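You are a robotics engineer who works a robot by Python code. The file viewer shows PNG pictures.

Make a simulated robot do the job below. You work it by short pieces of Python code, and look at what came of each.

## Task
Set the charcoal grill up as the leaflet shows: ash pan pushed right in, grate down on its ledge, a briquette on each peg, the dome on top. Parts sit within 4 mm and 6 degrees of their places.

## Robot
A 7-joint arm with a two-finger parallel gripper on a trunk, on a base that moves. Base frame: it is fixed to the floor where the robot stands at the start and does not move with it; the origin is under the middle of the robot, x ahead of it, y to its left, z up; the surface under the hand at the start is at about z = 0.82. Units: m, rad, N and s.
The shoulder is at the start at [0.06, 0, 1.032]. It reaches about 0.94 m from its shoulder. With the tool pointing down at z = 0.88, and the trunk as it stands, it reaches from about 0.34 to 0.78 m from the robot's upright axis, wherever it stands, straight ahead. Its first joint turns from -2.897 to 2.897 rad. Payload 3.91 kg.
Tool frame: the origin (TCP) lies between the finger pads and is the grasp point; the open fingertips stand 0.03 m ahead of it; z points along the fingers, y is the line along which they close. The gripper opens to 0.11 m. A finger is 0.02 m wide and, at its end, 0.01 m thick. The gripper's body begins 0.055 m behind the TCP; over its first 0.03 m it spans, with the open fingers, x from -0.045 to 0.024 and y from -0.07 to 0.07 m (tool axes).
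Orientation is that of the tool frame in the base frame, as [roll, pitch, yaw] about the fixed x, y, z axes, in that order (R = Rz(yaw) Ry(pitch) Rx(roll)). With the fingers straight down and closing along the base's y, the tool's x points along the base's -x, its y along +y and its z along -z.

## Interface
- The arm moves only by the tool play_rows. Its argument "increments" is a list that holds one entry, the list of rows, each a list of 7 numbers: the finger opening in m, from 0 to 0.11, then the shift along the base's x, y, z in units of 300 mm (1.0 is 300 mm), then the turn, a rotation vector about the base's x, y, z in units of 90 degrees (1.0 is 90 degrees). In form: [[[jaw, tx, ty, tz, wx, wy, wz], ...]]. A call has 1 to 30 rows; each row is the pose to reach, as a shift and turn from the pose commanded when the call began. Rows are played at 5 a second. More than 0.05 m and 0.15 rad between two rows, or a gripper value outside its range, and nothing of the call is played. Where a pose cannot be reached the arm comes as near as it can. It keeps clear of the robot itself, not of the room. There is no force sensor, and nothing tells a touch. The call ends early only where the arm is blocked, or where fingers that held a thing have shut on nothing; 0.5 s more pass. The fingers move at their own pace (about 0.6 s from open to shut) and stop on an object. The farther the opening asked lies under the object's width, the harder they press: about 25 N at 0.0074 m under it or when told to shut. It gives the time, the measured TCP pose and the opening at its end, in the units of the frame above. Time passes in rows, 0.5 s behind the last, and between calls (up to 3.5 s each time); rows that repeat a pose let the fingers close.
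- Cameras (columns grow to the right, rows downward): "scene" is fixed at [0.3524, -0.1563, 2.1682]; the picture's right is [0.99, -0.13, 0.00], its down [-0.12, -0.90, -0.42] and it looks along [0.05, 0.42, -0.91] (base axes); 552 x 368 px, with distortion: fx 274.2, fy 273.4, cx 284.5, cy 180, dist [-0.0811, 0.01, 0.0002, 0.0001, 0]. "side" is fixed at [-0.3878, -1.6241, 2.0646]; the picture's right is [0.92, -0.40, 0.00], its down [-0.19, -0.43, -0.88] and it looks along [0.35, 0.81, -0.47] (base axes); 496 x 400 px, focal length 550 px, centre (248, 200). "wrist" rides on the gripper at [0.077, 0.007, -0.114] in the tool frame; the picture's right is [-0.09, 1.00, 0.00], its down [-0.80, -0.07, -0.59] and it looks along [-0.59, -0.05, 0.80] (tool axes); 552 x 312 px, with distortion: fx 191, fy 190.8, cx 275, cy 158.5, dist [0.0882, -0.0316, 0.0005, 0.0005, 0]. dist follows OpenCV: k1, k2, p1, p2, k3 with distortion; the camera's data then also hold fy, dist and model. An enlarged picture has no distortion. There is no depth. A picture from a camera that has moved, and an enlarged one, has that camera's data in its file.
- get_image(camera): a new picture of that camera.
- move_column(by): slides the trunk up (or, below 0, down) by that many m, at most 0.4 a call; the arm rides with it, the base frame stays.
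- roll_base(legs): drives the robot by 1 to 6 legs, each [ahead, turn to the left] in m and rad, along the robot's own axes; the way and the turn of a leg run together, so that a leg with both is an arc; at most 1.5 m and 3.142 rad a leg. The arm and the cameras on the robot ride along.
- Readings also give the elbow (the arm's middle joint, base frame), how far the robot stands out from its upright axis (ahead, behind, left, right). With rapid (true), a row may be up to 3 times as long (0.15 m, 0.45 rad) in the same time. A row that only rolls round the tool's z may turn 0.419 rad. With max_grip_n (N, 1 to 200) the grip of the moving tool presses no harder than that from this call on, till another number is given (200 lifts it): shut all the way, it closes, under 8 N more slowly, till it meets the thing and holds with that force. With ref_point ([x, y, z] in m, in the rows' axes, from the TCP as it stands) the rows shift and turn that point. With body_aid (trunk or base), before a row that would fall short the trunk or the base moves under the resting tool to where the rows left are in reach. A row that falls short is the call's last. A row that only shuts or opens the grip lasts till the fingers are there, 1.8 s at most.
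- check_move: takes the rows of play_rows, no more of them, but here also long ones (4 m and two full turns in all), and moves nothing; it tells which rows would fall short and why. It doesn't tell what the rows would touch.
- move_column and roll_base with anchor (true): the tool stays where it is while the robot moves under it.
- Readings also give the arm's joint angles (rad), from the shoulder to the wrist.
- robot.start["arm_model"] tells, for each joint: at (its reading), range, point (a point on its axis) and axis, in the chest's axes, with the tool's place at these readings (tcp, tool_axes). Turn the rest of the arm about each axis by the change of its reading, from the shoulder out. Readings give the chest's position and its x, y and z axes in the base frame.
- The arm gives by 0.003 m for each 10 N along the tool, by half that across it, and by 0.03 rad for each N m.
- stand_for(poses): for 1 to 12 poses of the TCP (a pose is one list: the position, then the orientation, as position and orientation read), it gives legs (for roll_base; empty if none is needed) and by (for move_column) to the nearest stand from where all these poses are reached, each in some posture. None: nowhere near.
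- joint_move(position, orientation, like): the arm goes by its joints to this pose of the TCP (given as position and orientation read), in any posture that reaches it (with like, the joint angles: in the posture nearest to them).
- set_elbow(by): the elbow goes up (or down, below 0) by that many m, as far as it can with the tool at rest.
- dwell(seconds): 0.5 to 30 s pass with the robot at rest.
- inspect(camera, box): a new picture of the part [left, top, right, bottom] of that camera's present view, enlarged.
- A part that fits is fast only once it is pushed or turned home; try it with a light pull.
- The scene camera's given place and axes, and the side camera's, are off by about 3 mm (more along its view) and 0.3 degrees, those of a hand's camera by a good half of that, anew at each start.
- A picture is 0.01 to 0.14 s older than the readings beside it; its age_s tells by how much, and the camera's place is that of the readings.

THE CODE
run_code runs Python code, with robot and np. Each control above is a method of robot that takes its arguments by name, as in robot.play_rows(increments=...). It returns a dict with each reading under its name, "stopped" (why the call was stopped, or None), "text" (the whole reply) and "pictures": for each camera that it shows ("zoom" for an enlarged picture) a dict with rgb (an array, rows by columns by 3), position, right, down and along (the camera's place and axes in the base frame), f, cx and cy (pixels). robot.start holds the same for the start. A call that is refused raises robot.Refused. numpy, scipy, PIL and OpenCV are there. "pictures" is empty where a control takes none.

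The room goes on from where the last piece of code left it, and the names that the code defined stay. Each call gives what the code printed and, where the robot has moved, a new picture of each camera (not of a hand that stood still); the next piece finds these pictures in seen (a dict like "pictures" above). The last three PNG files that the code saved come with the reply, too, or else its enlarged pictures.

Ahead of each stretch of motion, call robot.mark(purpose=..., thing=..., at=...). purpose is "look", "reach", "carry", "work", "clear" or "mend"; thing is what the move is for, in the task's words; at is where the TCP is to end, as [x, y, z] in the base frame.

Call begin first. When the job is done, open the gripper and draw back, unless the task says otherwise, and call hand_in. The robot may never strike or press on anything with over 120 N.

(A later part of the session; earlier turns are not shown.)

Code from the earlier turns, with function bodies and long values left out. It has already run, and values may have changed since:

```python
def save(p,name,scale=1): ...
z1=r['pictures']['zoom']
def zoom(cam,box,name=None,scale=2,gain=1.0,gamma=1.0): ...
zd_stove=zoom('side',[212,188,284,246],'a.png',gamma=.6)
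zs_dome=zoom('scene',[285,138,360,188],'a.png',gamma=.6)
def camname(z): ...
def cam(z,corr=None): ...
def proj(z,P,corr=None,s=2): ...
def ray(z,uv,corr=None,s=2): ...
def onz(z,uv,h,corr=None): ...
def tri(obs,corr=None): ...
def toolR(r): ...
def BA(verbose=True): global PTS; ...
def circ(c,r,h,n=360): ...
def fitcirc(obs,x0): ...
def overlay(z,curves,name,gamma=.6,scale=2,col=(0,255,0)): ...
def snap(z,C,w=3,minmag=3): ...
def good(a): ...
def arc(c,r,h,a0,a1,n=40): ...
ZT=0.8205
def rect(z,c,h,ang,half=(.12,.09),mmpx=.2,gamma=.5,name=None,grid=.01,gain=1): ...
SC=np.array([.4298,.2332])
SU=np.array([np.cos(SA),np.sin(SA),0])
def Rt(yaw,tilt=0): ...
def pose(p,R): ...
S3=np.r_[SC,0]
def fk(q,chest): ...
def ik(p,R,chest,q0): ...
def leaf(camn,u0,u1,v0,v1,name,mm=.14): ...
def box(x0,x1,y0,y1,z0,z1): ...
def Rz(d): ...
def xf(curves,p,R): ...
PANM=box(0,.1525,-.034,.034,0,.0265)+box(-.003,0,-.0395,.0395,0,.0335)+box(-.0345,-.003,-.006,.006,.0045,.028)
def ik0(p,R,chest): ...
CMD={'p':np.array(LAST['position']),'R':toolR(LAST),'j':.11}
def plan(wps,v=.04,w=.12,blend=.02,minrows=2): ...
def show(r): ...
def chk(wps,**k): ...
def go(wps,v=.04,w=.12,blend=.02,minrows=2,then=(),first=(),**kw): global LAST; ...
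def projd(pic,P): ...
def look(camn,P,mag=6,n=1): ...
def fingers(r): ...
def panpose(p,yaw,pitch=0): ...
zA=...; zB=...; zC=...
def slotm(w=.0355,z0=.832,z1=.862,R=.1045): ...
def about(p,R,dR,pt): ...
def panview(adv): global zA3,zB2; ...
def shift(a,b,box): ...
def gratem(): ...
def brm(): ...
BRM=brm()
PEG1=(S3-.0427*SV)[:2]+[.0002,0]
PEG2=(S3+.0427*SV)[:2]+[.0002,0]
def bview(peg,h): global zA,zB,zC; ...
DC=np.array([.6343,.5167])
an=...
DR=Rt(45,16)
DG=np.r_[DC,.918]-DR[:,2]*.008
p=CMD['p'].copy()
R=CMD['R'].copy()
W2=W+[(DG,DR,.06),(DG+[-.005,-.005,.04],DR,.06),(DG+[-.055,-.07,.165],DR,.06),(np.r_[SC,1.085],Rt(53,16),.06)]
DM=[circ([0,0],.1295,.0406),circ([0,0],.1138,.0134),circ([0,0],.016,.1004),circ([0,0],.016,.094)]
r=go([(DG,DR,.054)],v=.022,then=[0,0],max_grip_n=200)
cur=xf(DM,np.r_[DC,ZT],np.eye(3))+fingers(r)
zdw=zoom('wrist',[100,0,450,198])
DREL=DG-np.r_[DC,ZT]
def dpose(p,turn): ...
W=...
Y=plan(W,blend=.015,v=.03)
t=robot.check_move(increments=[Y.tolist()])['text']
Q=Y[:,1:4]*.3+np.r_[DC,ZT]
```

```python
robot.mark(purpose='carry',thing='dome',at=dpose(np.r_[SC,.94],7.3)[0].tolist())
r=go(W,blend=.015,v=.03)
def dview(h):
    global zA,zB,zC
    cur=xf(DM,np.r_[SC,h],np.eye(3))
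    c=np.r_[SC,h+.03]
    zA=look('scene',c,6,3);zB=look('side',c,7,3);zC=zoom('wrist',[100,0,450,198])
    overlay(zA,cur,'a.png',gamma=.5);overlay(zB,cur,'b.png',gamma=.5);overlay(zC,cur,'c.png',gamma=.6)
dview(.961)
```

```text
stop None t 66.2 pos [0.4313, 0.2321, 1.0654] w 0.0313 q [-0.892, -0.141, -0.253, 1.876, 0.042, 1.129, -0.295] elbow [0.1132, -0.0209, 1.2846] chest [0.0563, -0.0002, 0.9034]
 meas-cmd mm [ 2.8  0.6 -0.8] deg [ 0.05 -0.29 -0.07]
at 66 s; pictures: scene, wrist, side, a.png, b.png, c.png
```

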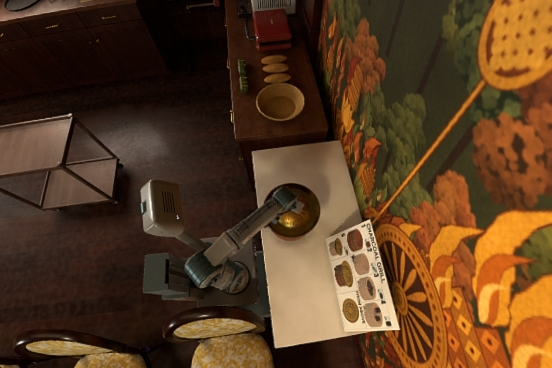

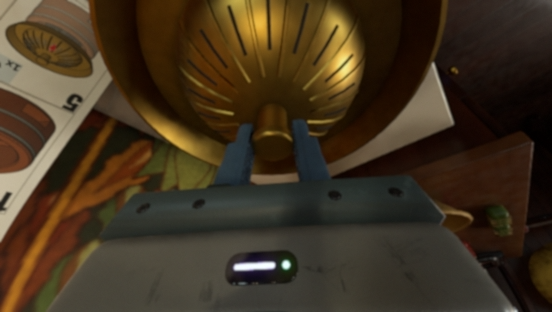

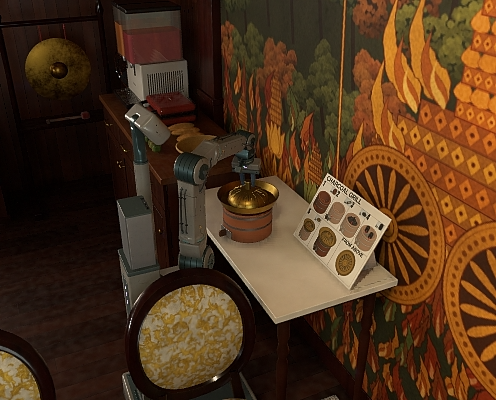

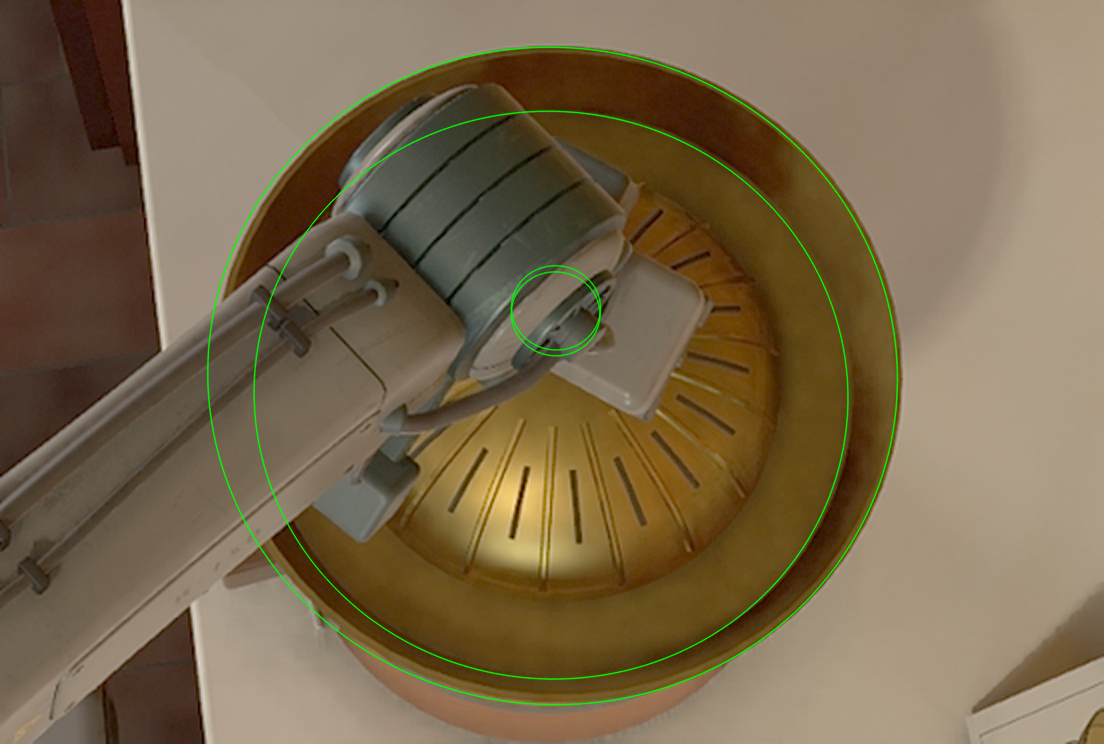

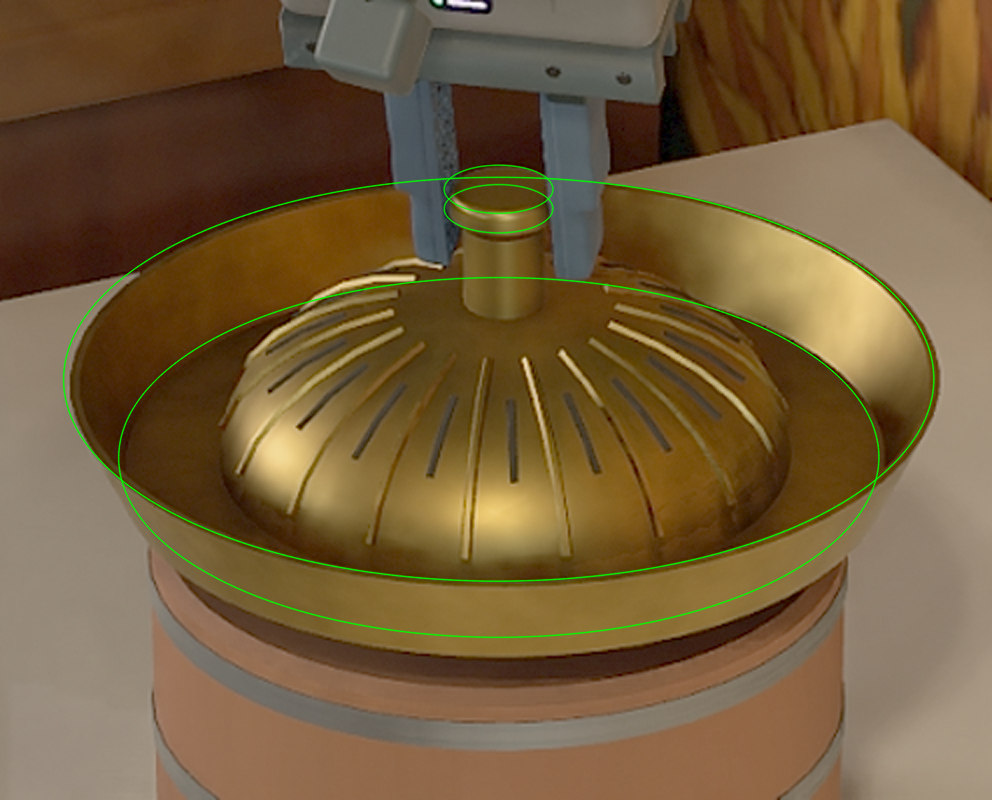

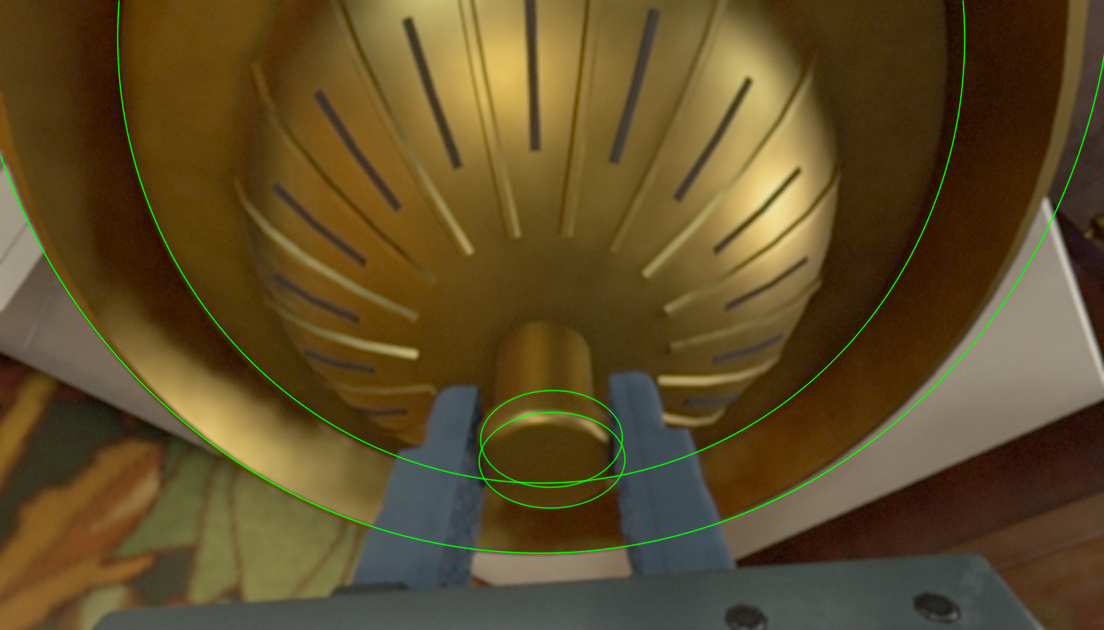

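```python
p=CMD['p']+[-.0018,0,0]
r=go([(p+[0,0,-.004],CMD['R'],0),(p+[0,0,-.021],CMD['R'],0)],v=.007,blend=.001)
dview(.942)
```

```text
stop None t 67.5 pos [0.4293, 0.2312, 1.0468] w 0.0315 q [-0.887, -0.143, -0.251, 1.932, 0.047, 1.077, -0.3] elbow [0.1088, -0.0195, 1.2824] chest [0.0562, -0.0001, 0.9036]
 meas-cmd mm [ 2.6 -0.3  1.6] deg [ 0.12 -0.2  -0.09]
at 68 s; pictures: scene, wrist, side, a.png, b.png, c.png
```

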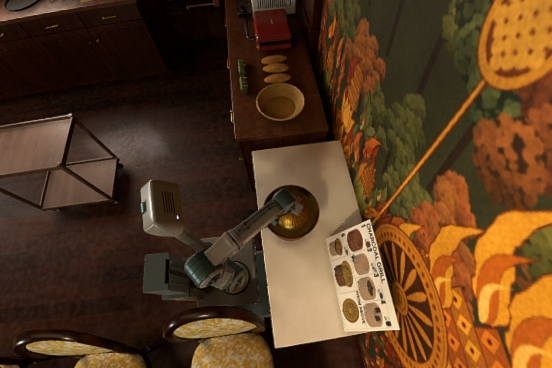

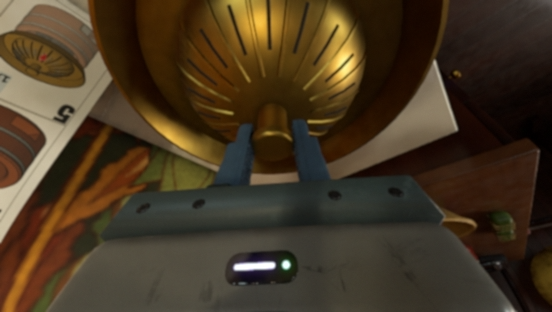

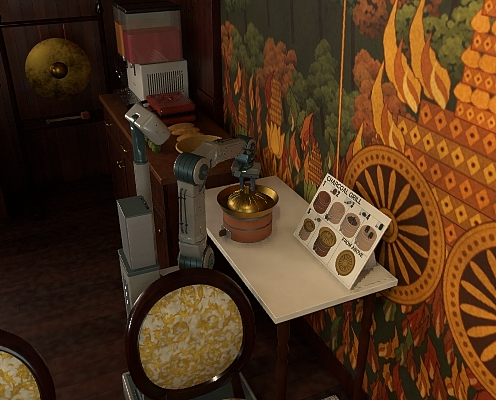

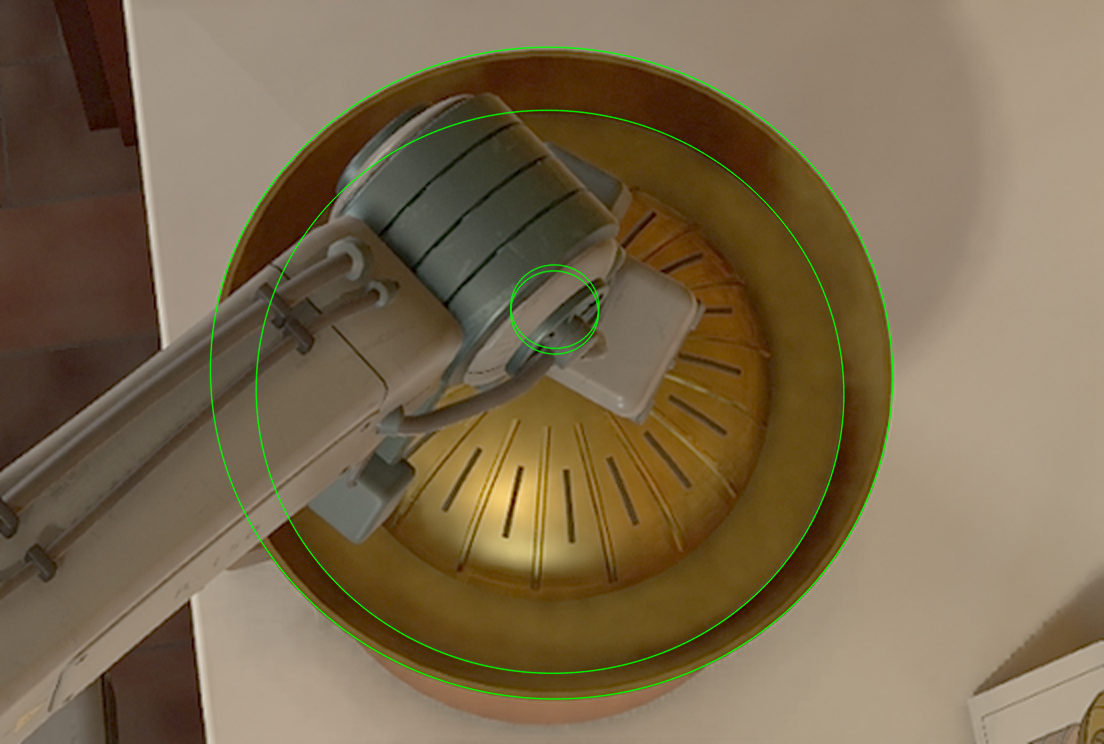

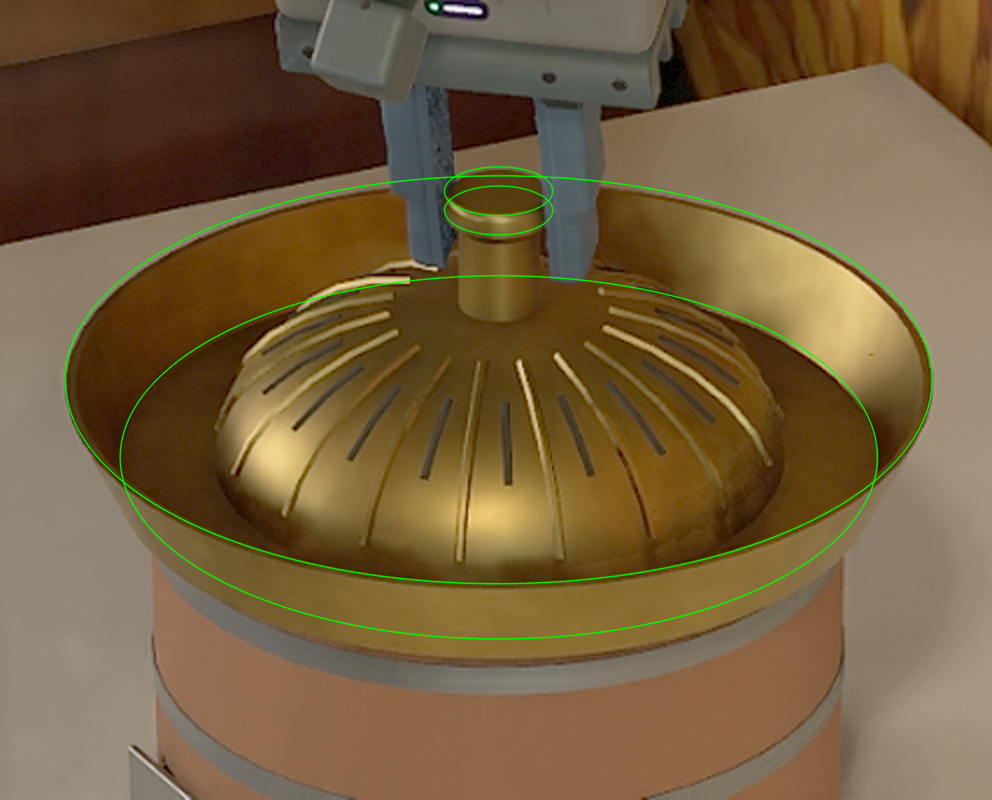

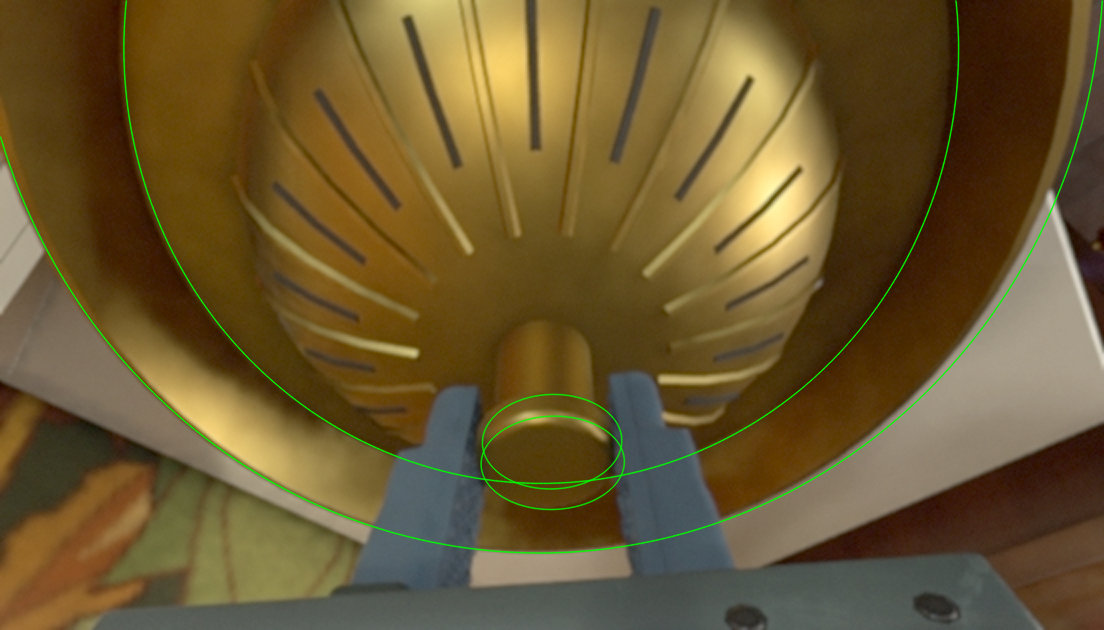

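```python
p=CMD['p'].copy();R=CMD['R'].copy()
end=np.array([.36,.33,1.19])
W=[(p-R[:,2]*.05+[0,0,.01],R,.07),(end,R,.09)]
t=robot.check_move(increments=[plan(W).tolist()])['text'];print(t)
if 'every row' in t:
    robot.mark(purpose='clear',thing='dome',at=end.tolist())
    r=go(W,first=[.065],blend=.012)
    dview(.941)
    PAN=S3-.1045*SU+[0,0,.832]
    overlay(look('side',np.r_[SC,.92],5.5,3),xf(PANM[6:],PAN,Rz(8.5))+xf(DM[:1]+DM[2:3],np.r_[SC,.941],np.eye(3)),'b.png',gamma=.5)
    zE=zoom('scene',[251,188,335,244]);zF=zoom('side',[285,165,405,295])
    print('leaflet',shift(z1['rgb'],zF['rgb'],(130,80,330,330)))
    zF=zoom('side',[212,188,284,246]);print('stove',shift(zd_stove['rgb'],zF['rgb'],(180,250,430,390)))
    overlay(look('side',S3-.11*SU+[0,0,.848],14,3),xf(PANM[6:12],PAN,Rz(8.5)),'c.png',gamma=.5)
```

```text
every row is in reach
stop None t 70.0 pos [0.3625, 0.33, 1.1878] w 0.0905 q [-0.972, -0.051, -0.03, 1.436, -0.014, 1.475, 0.028] elbow [0.1292, 0.0125, 1.2837] chest [0.0561, -0.0003, 0.9035]
 meas-cmd mm [ 2.5  0.  -2.2] deg [-0.04 -0.22 -0.36]
leaflet (array([ 0.0151, -0.0234], dtype=float32), 0.992988576686228)
stove (array([0.6518, 0.2443], dtype=float32), 0.9791440048725977)
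at 70 s; pictures: scene, wrist, side, a.png, b.png, c.png
```

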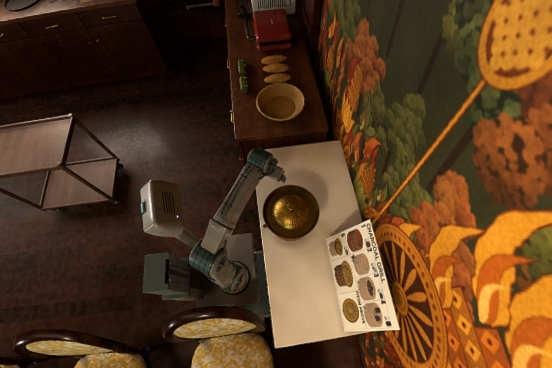

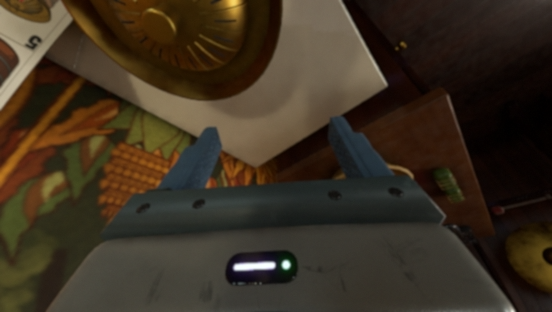

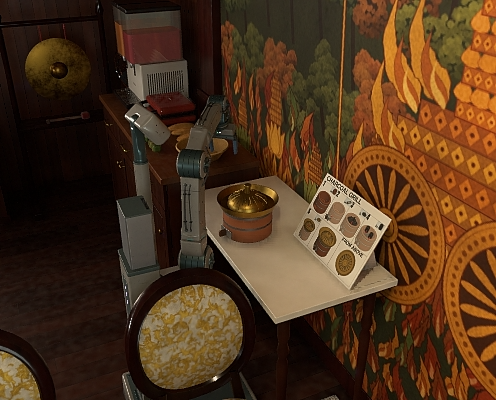

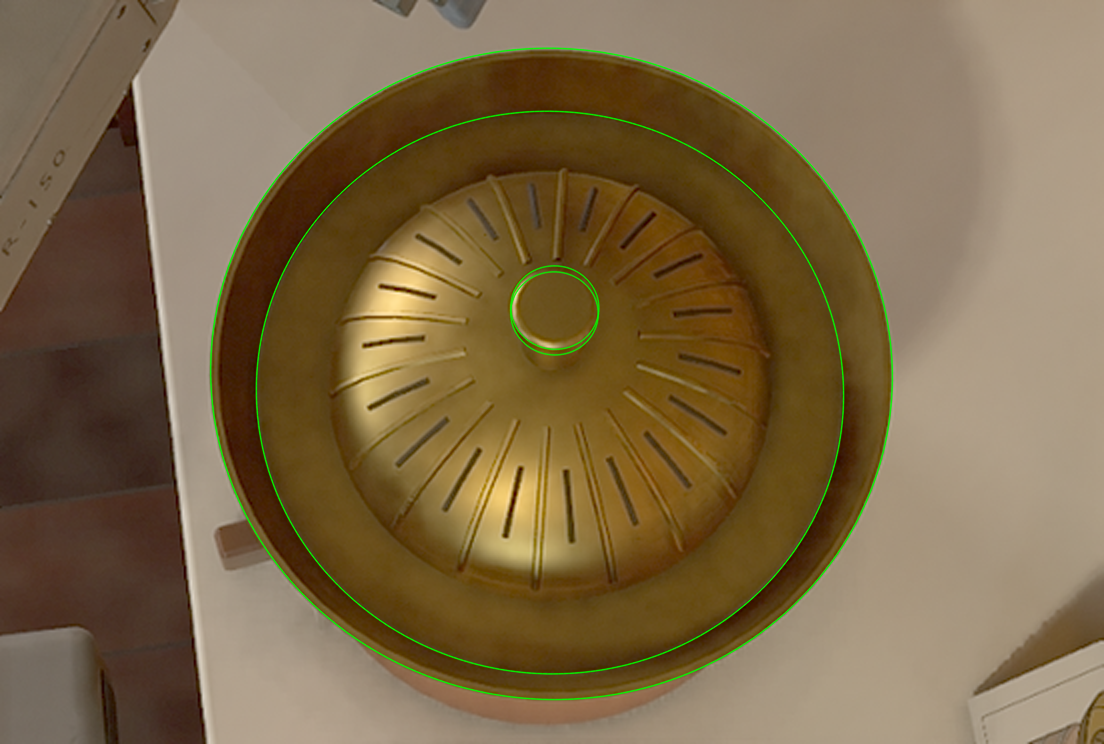

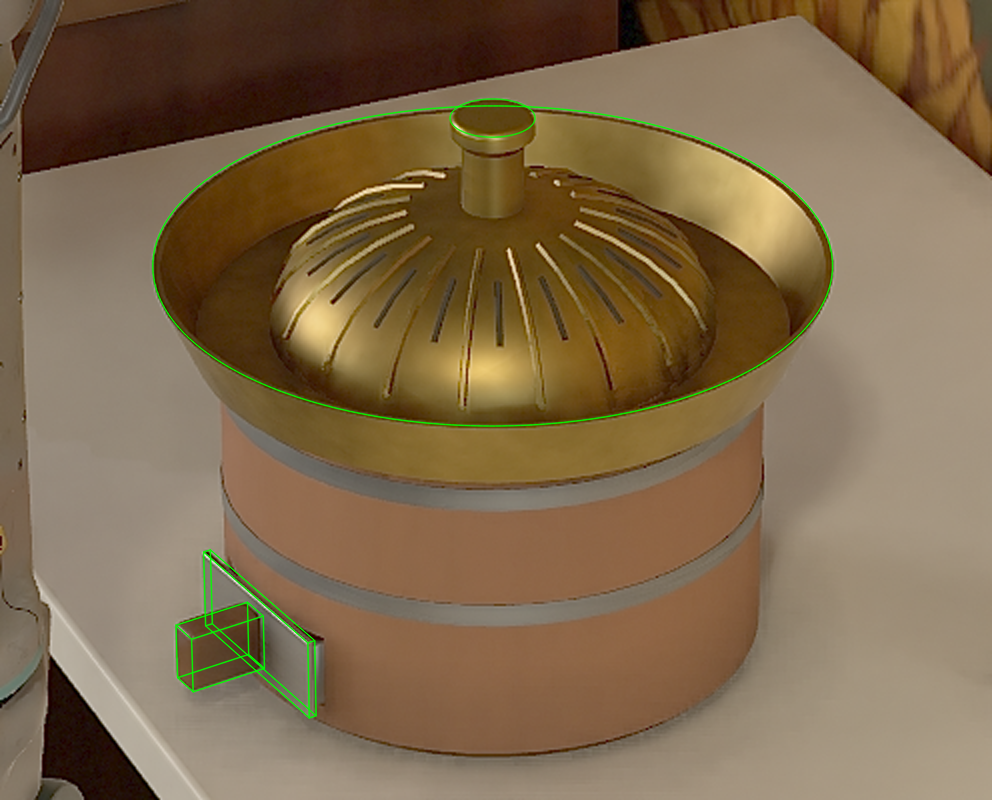

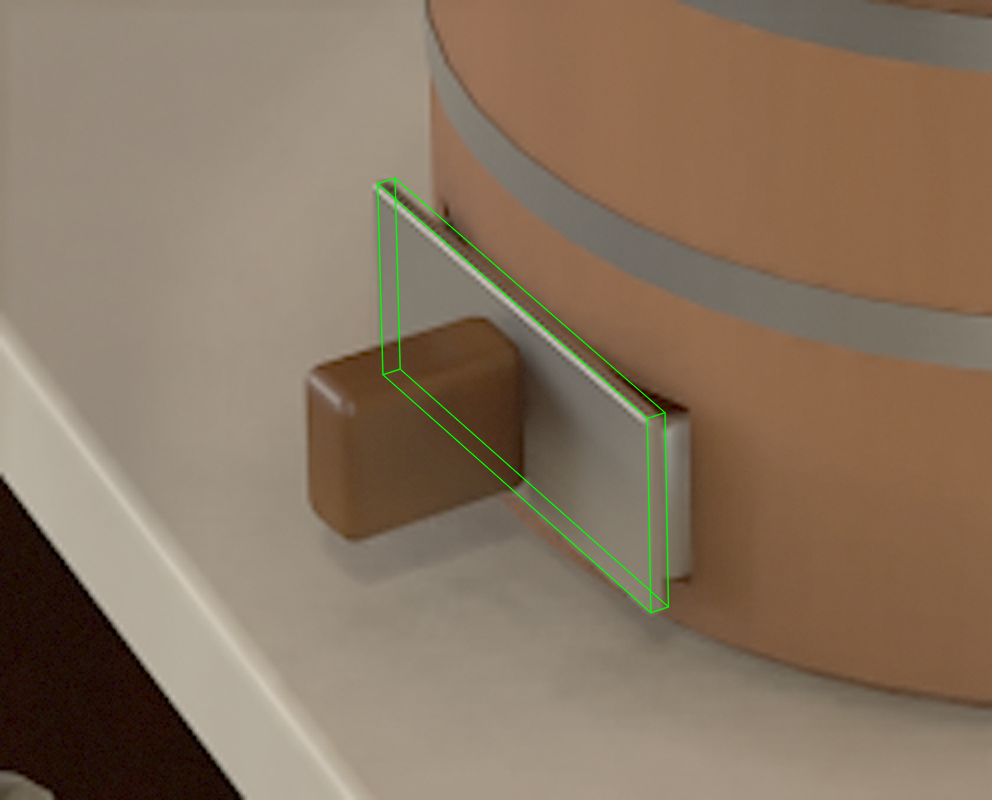

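Request:
hand_in()

```text
Handed in.
```

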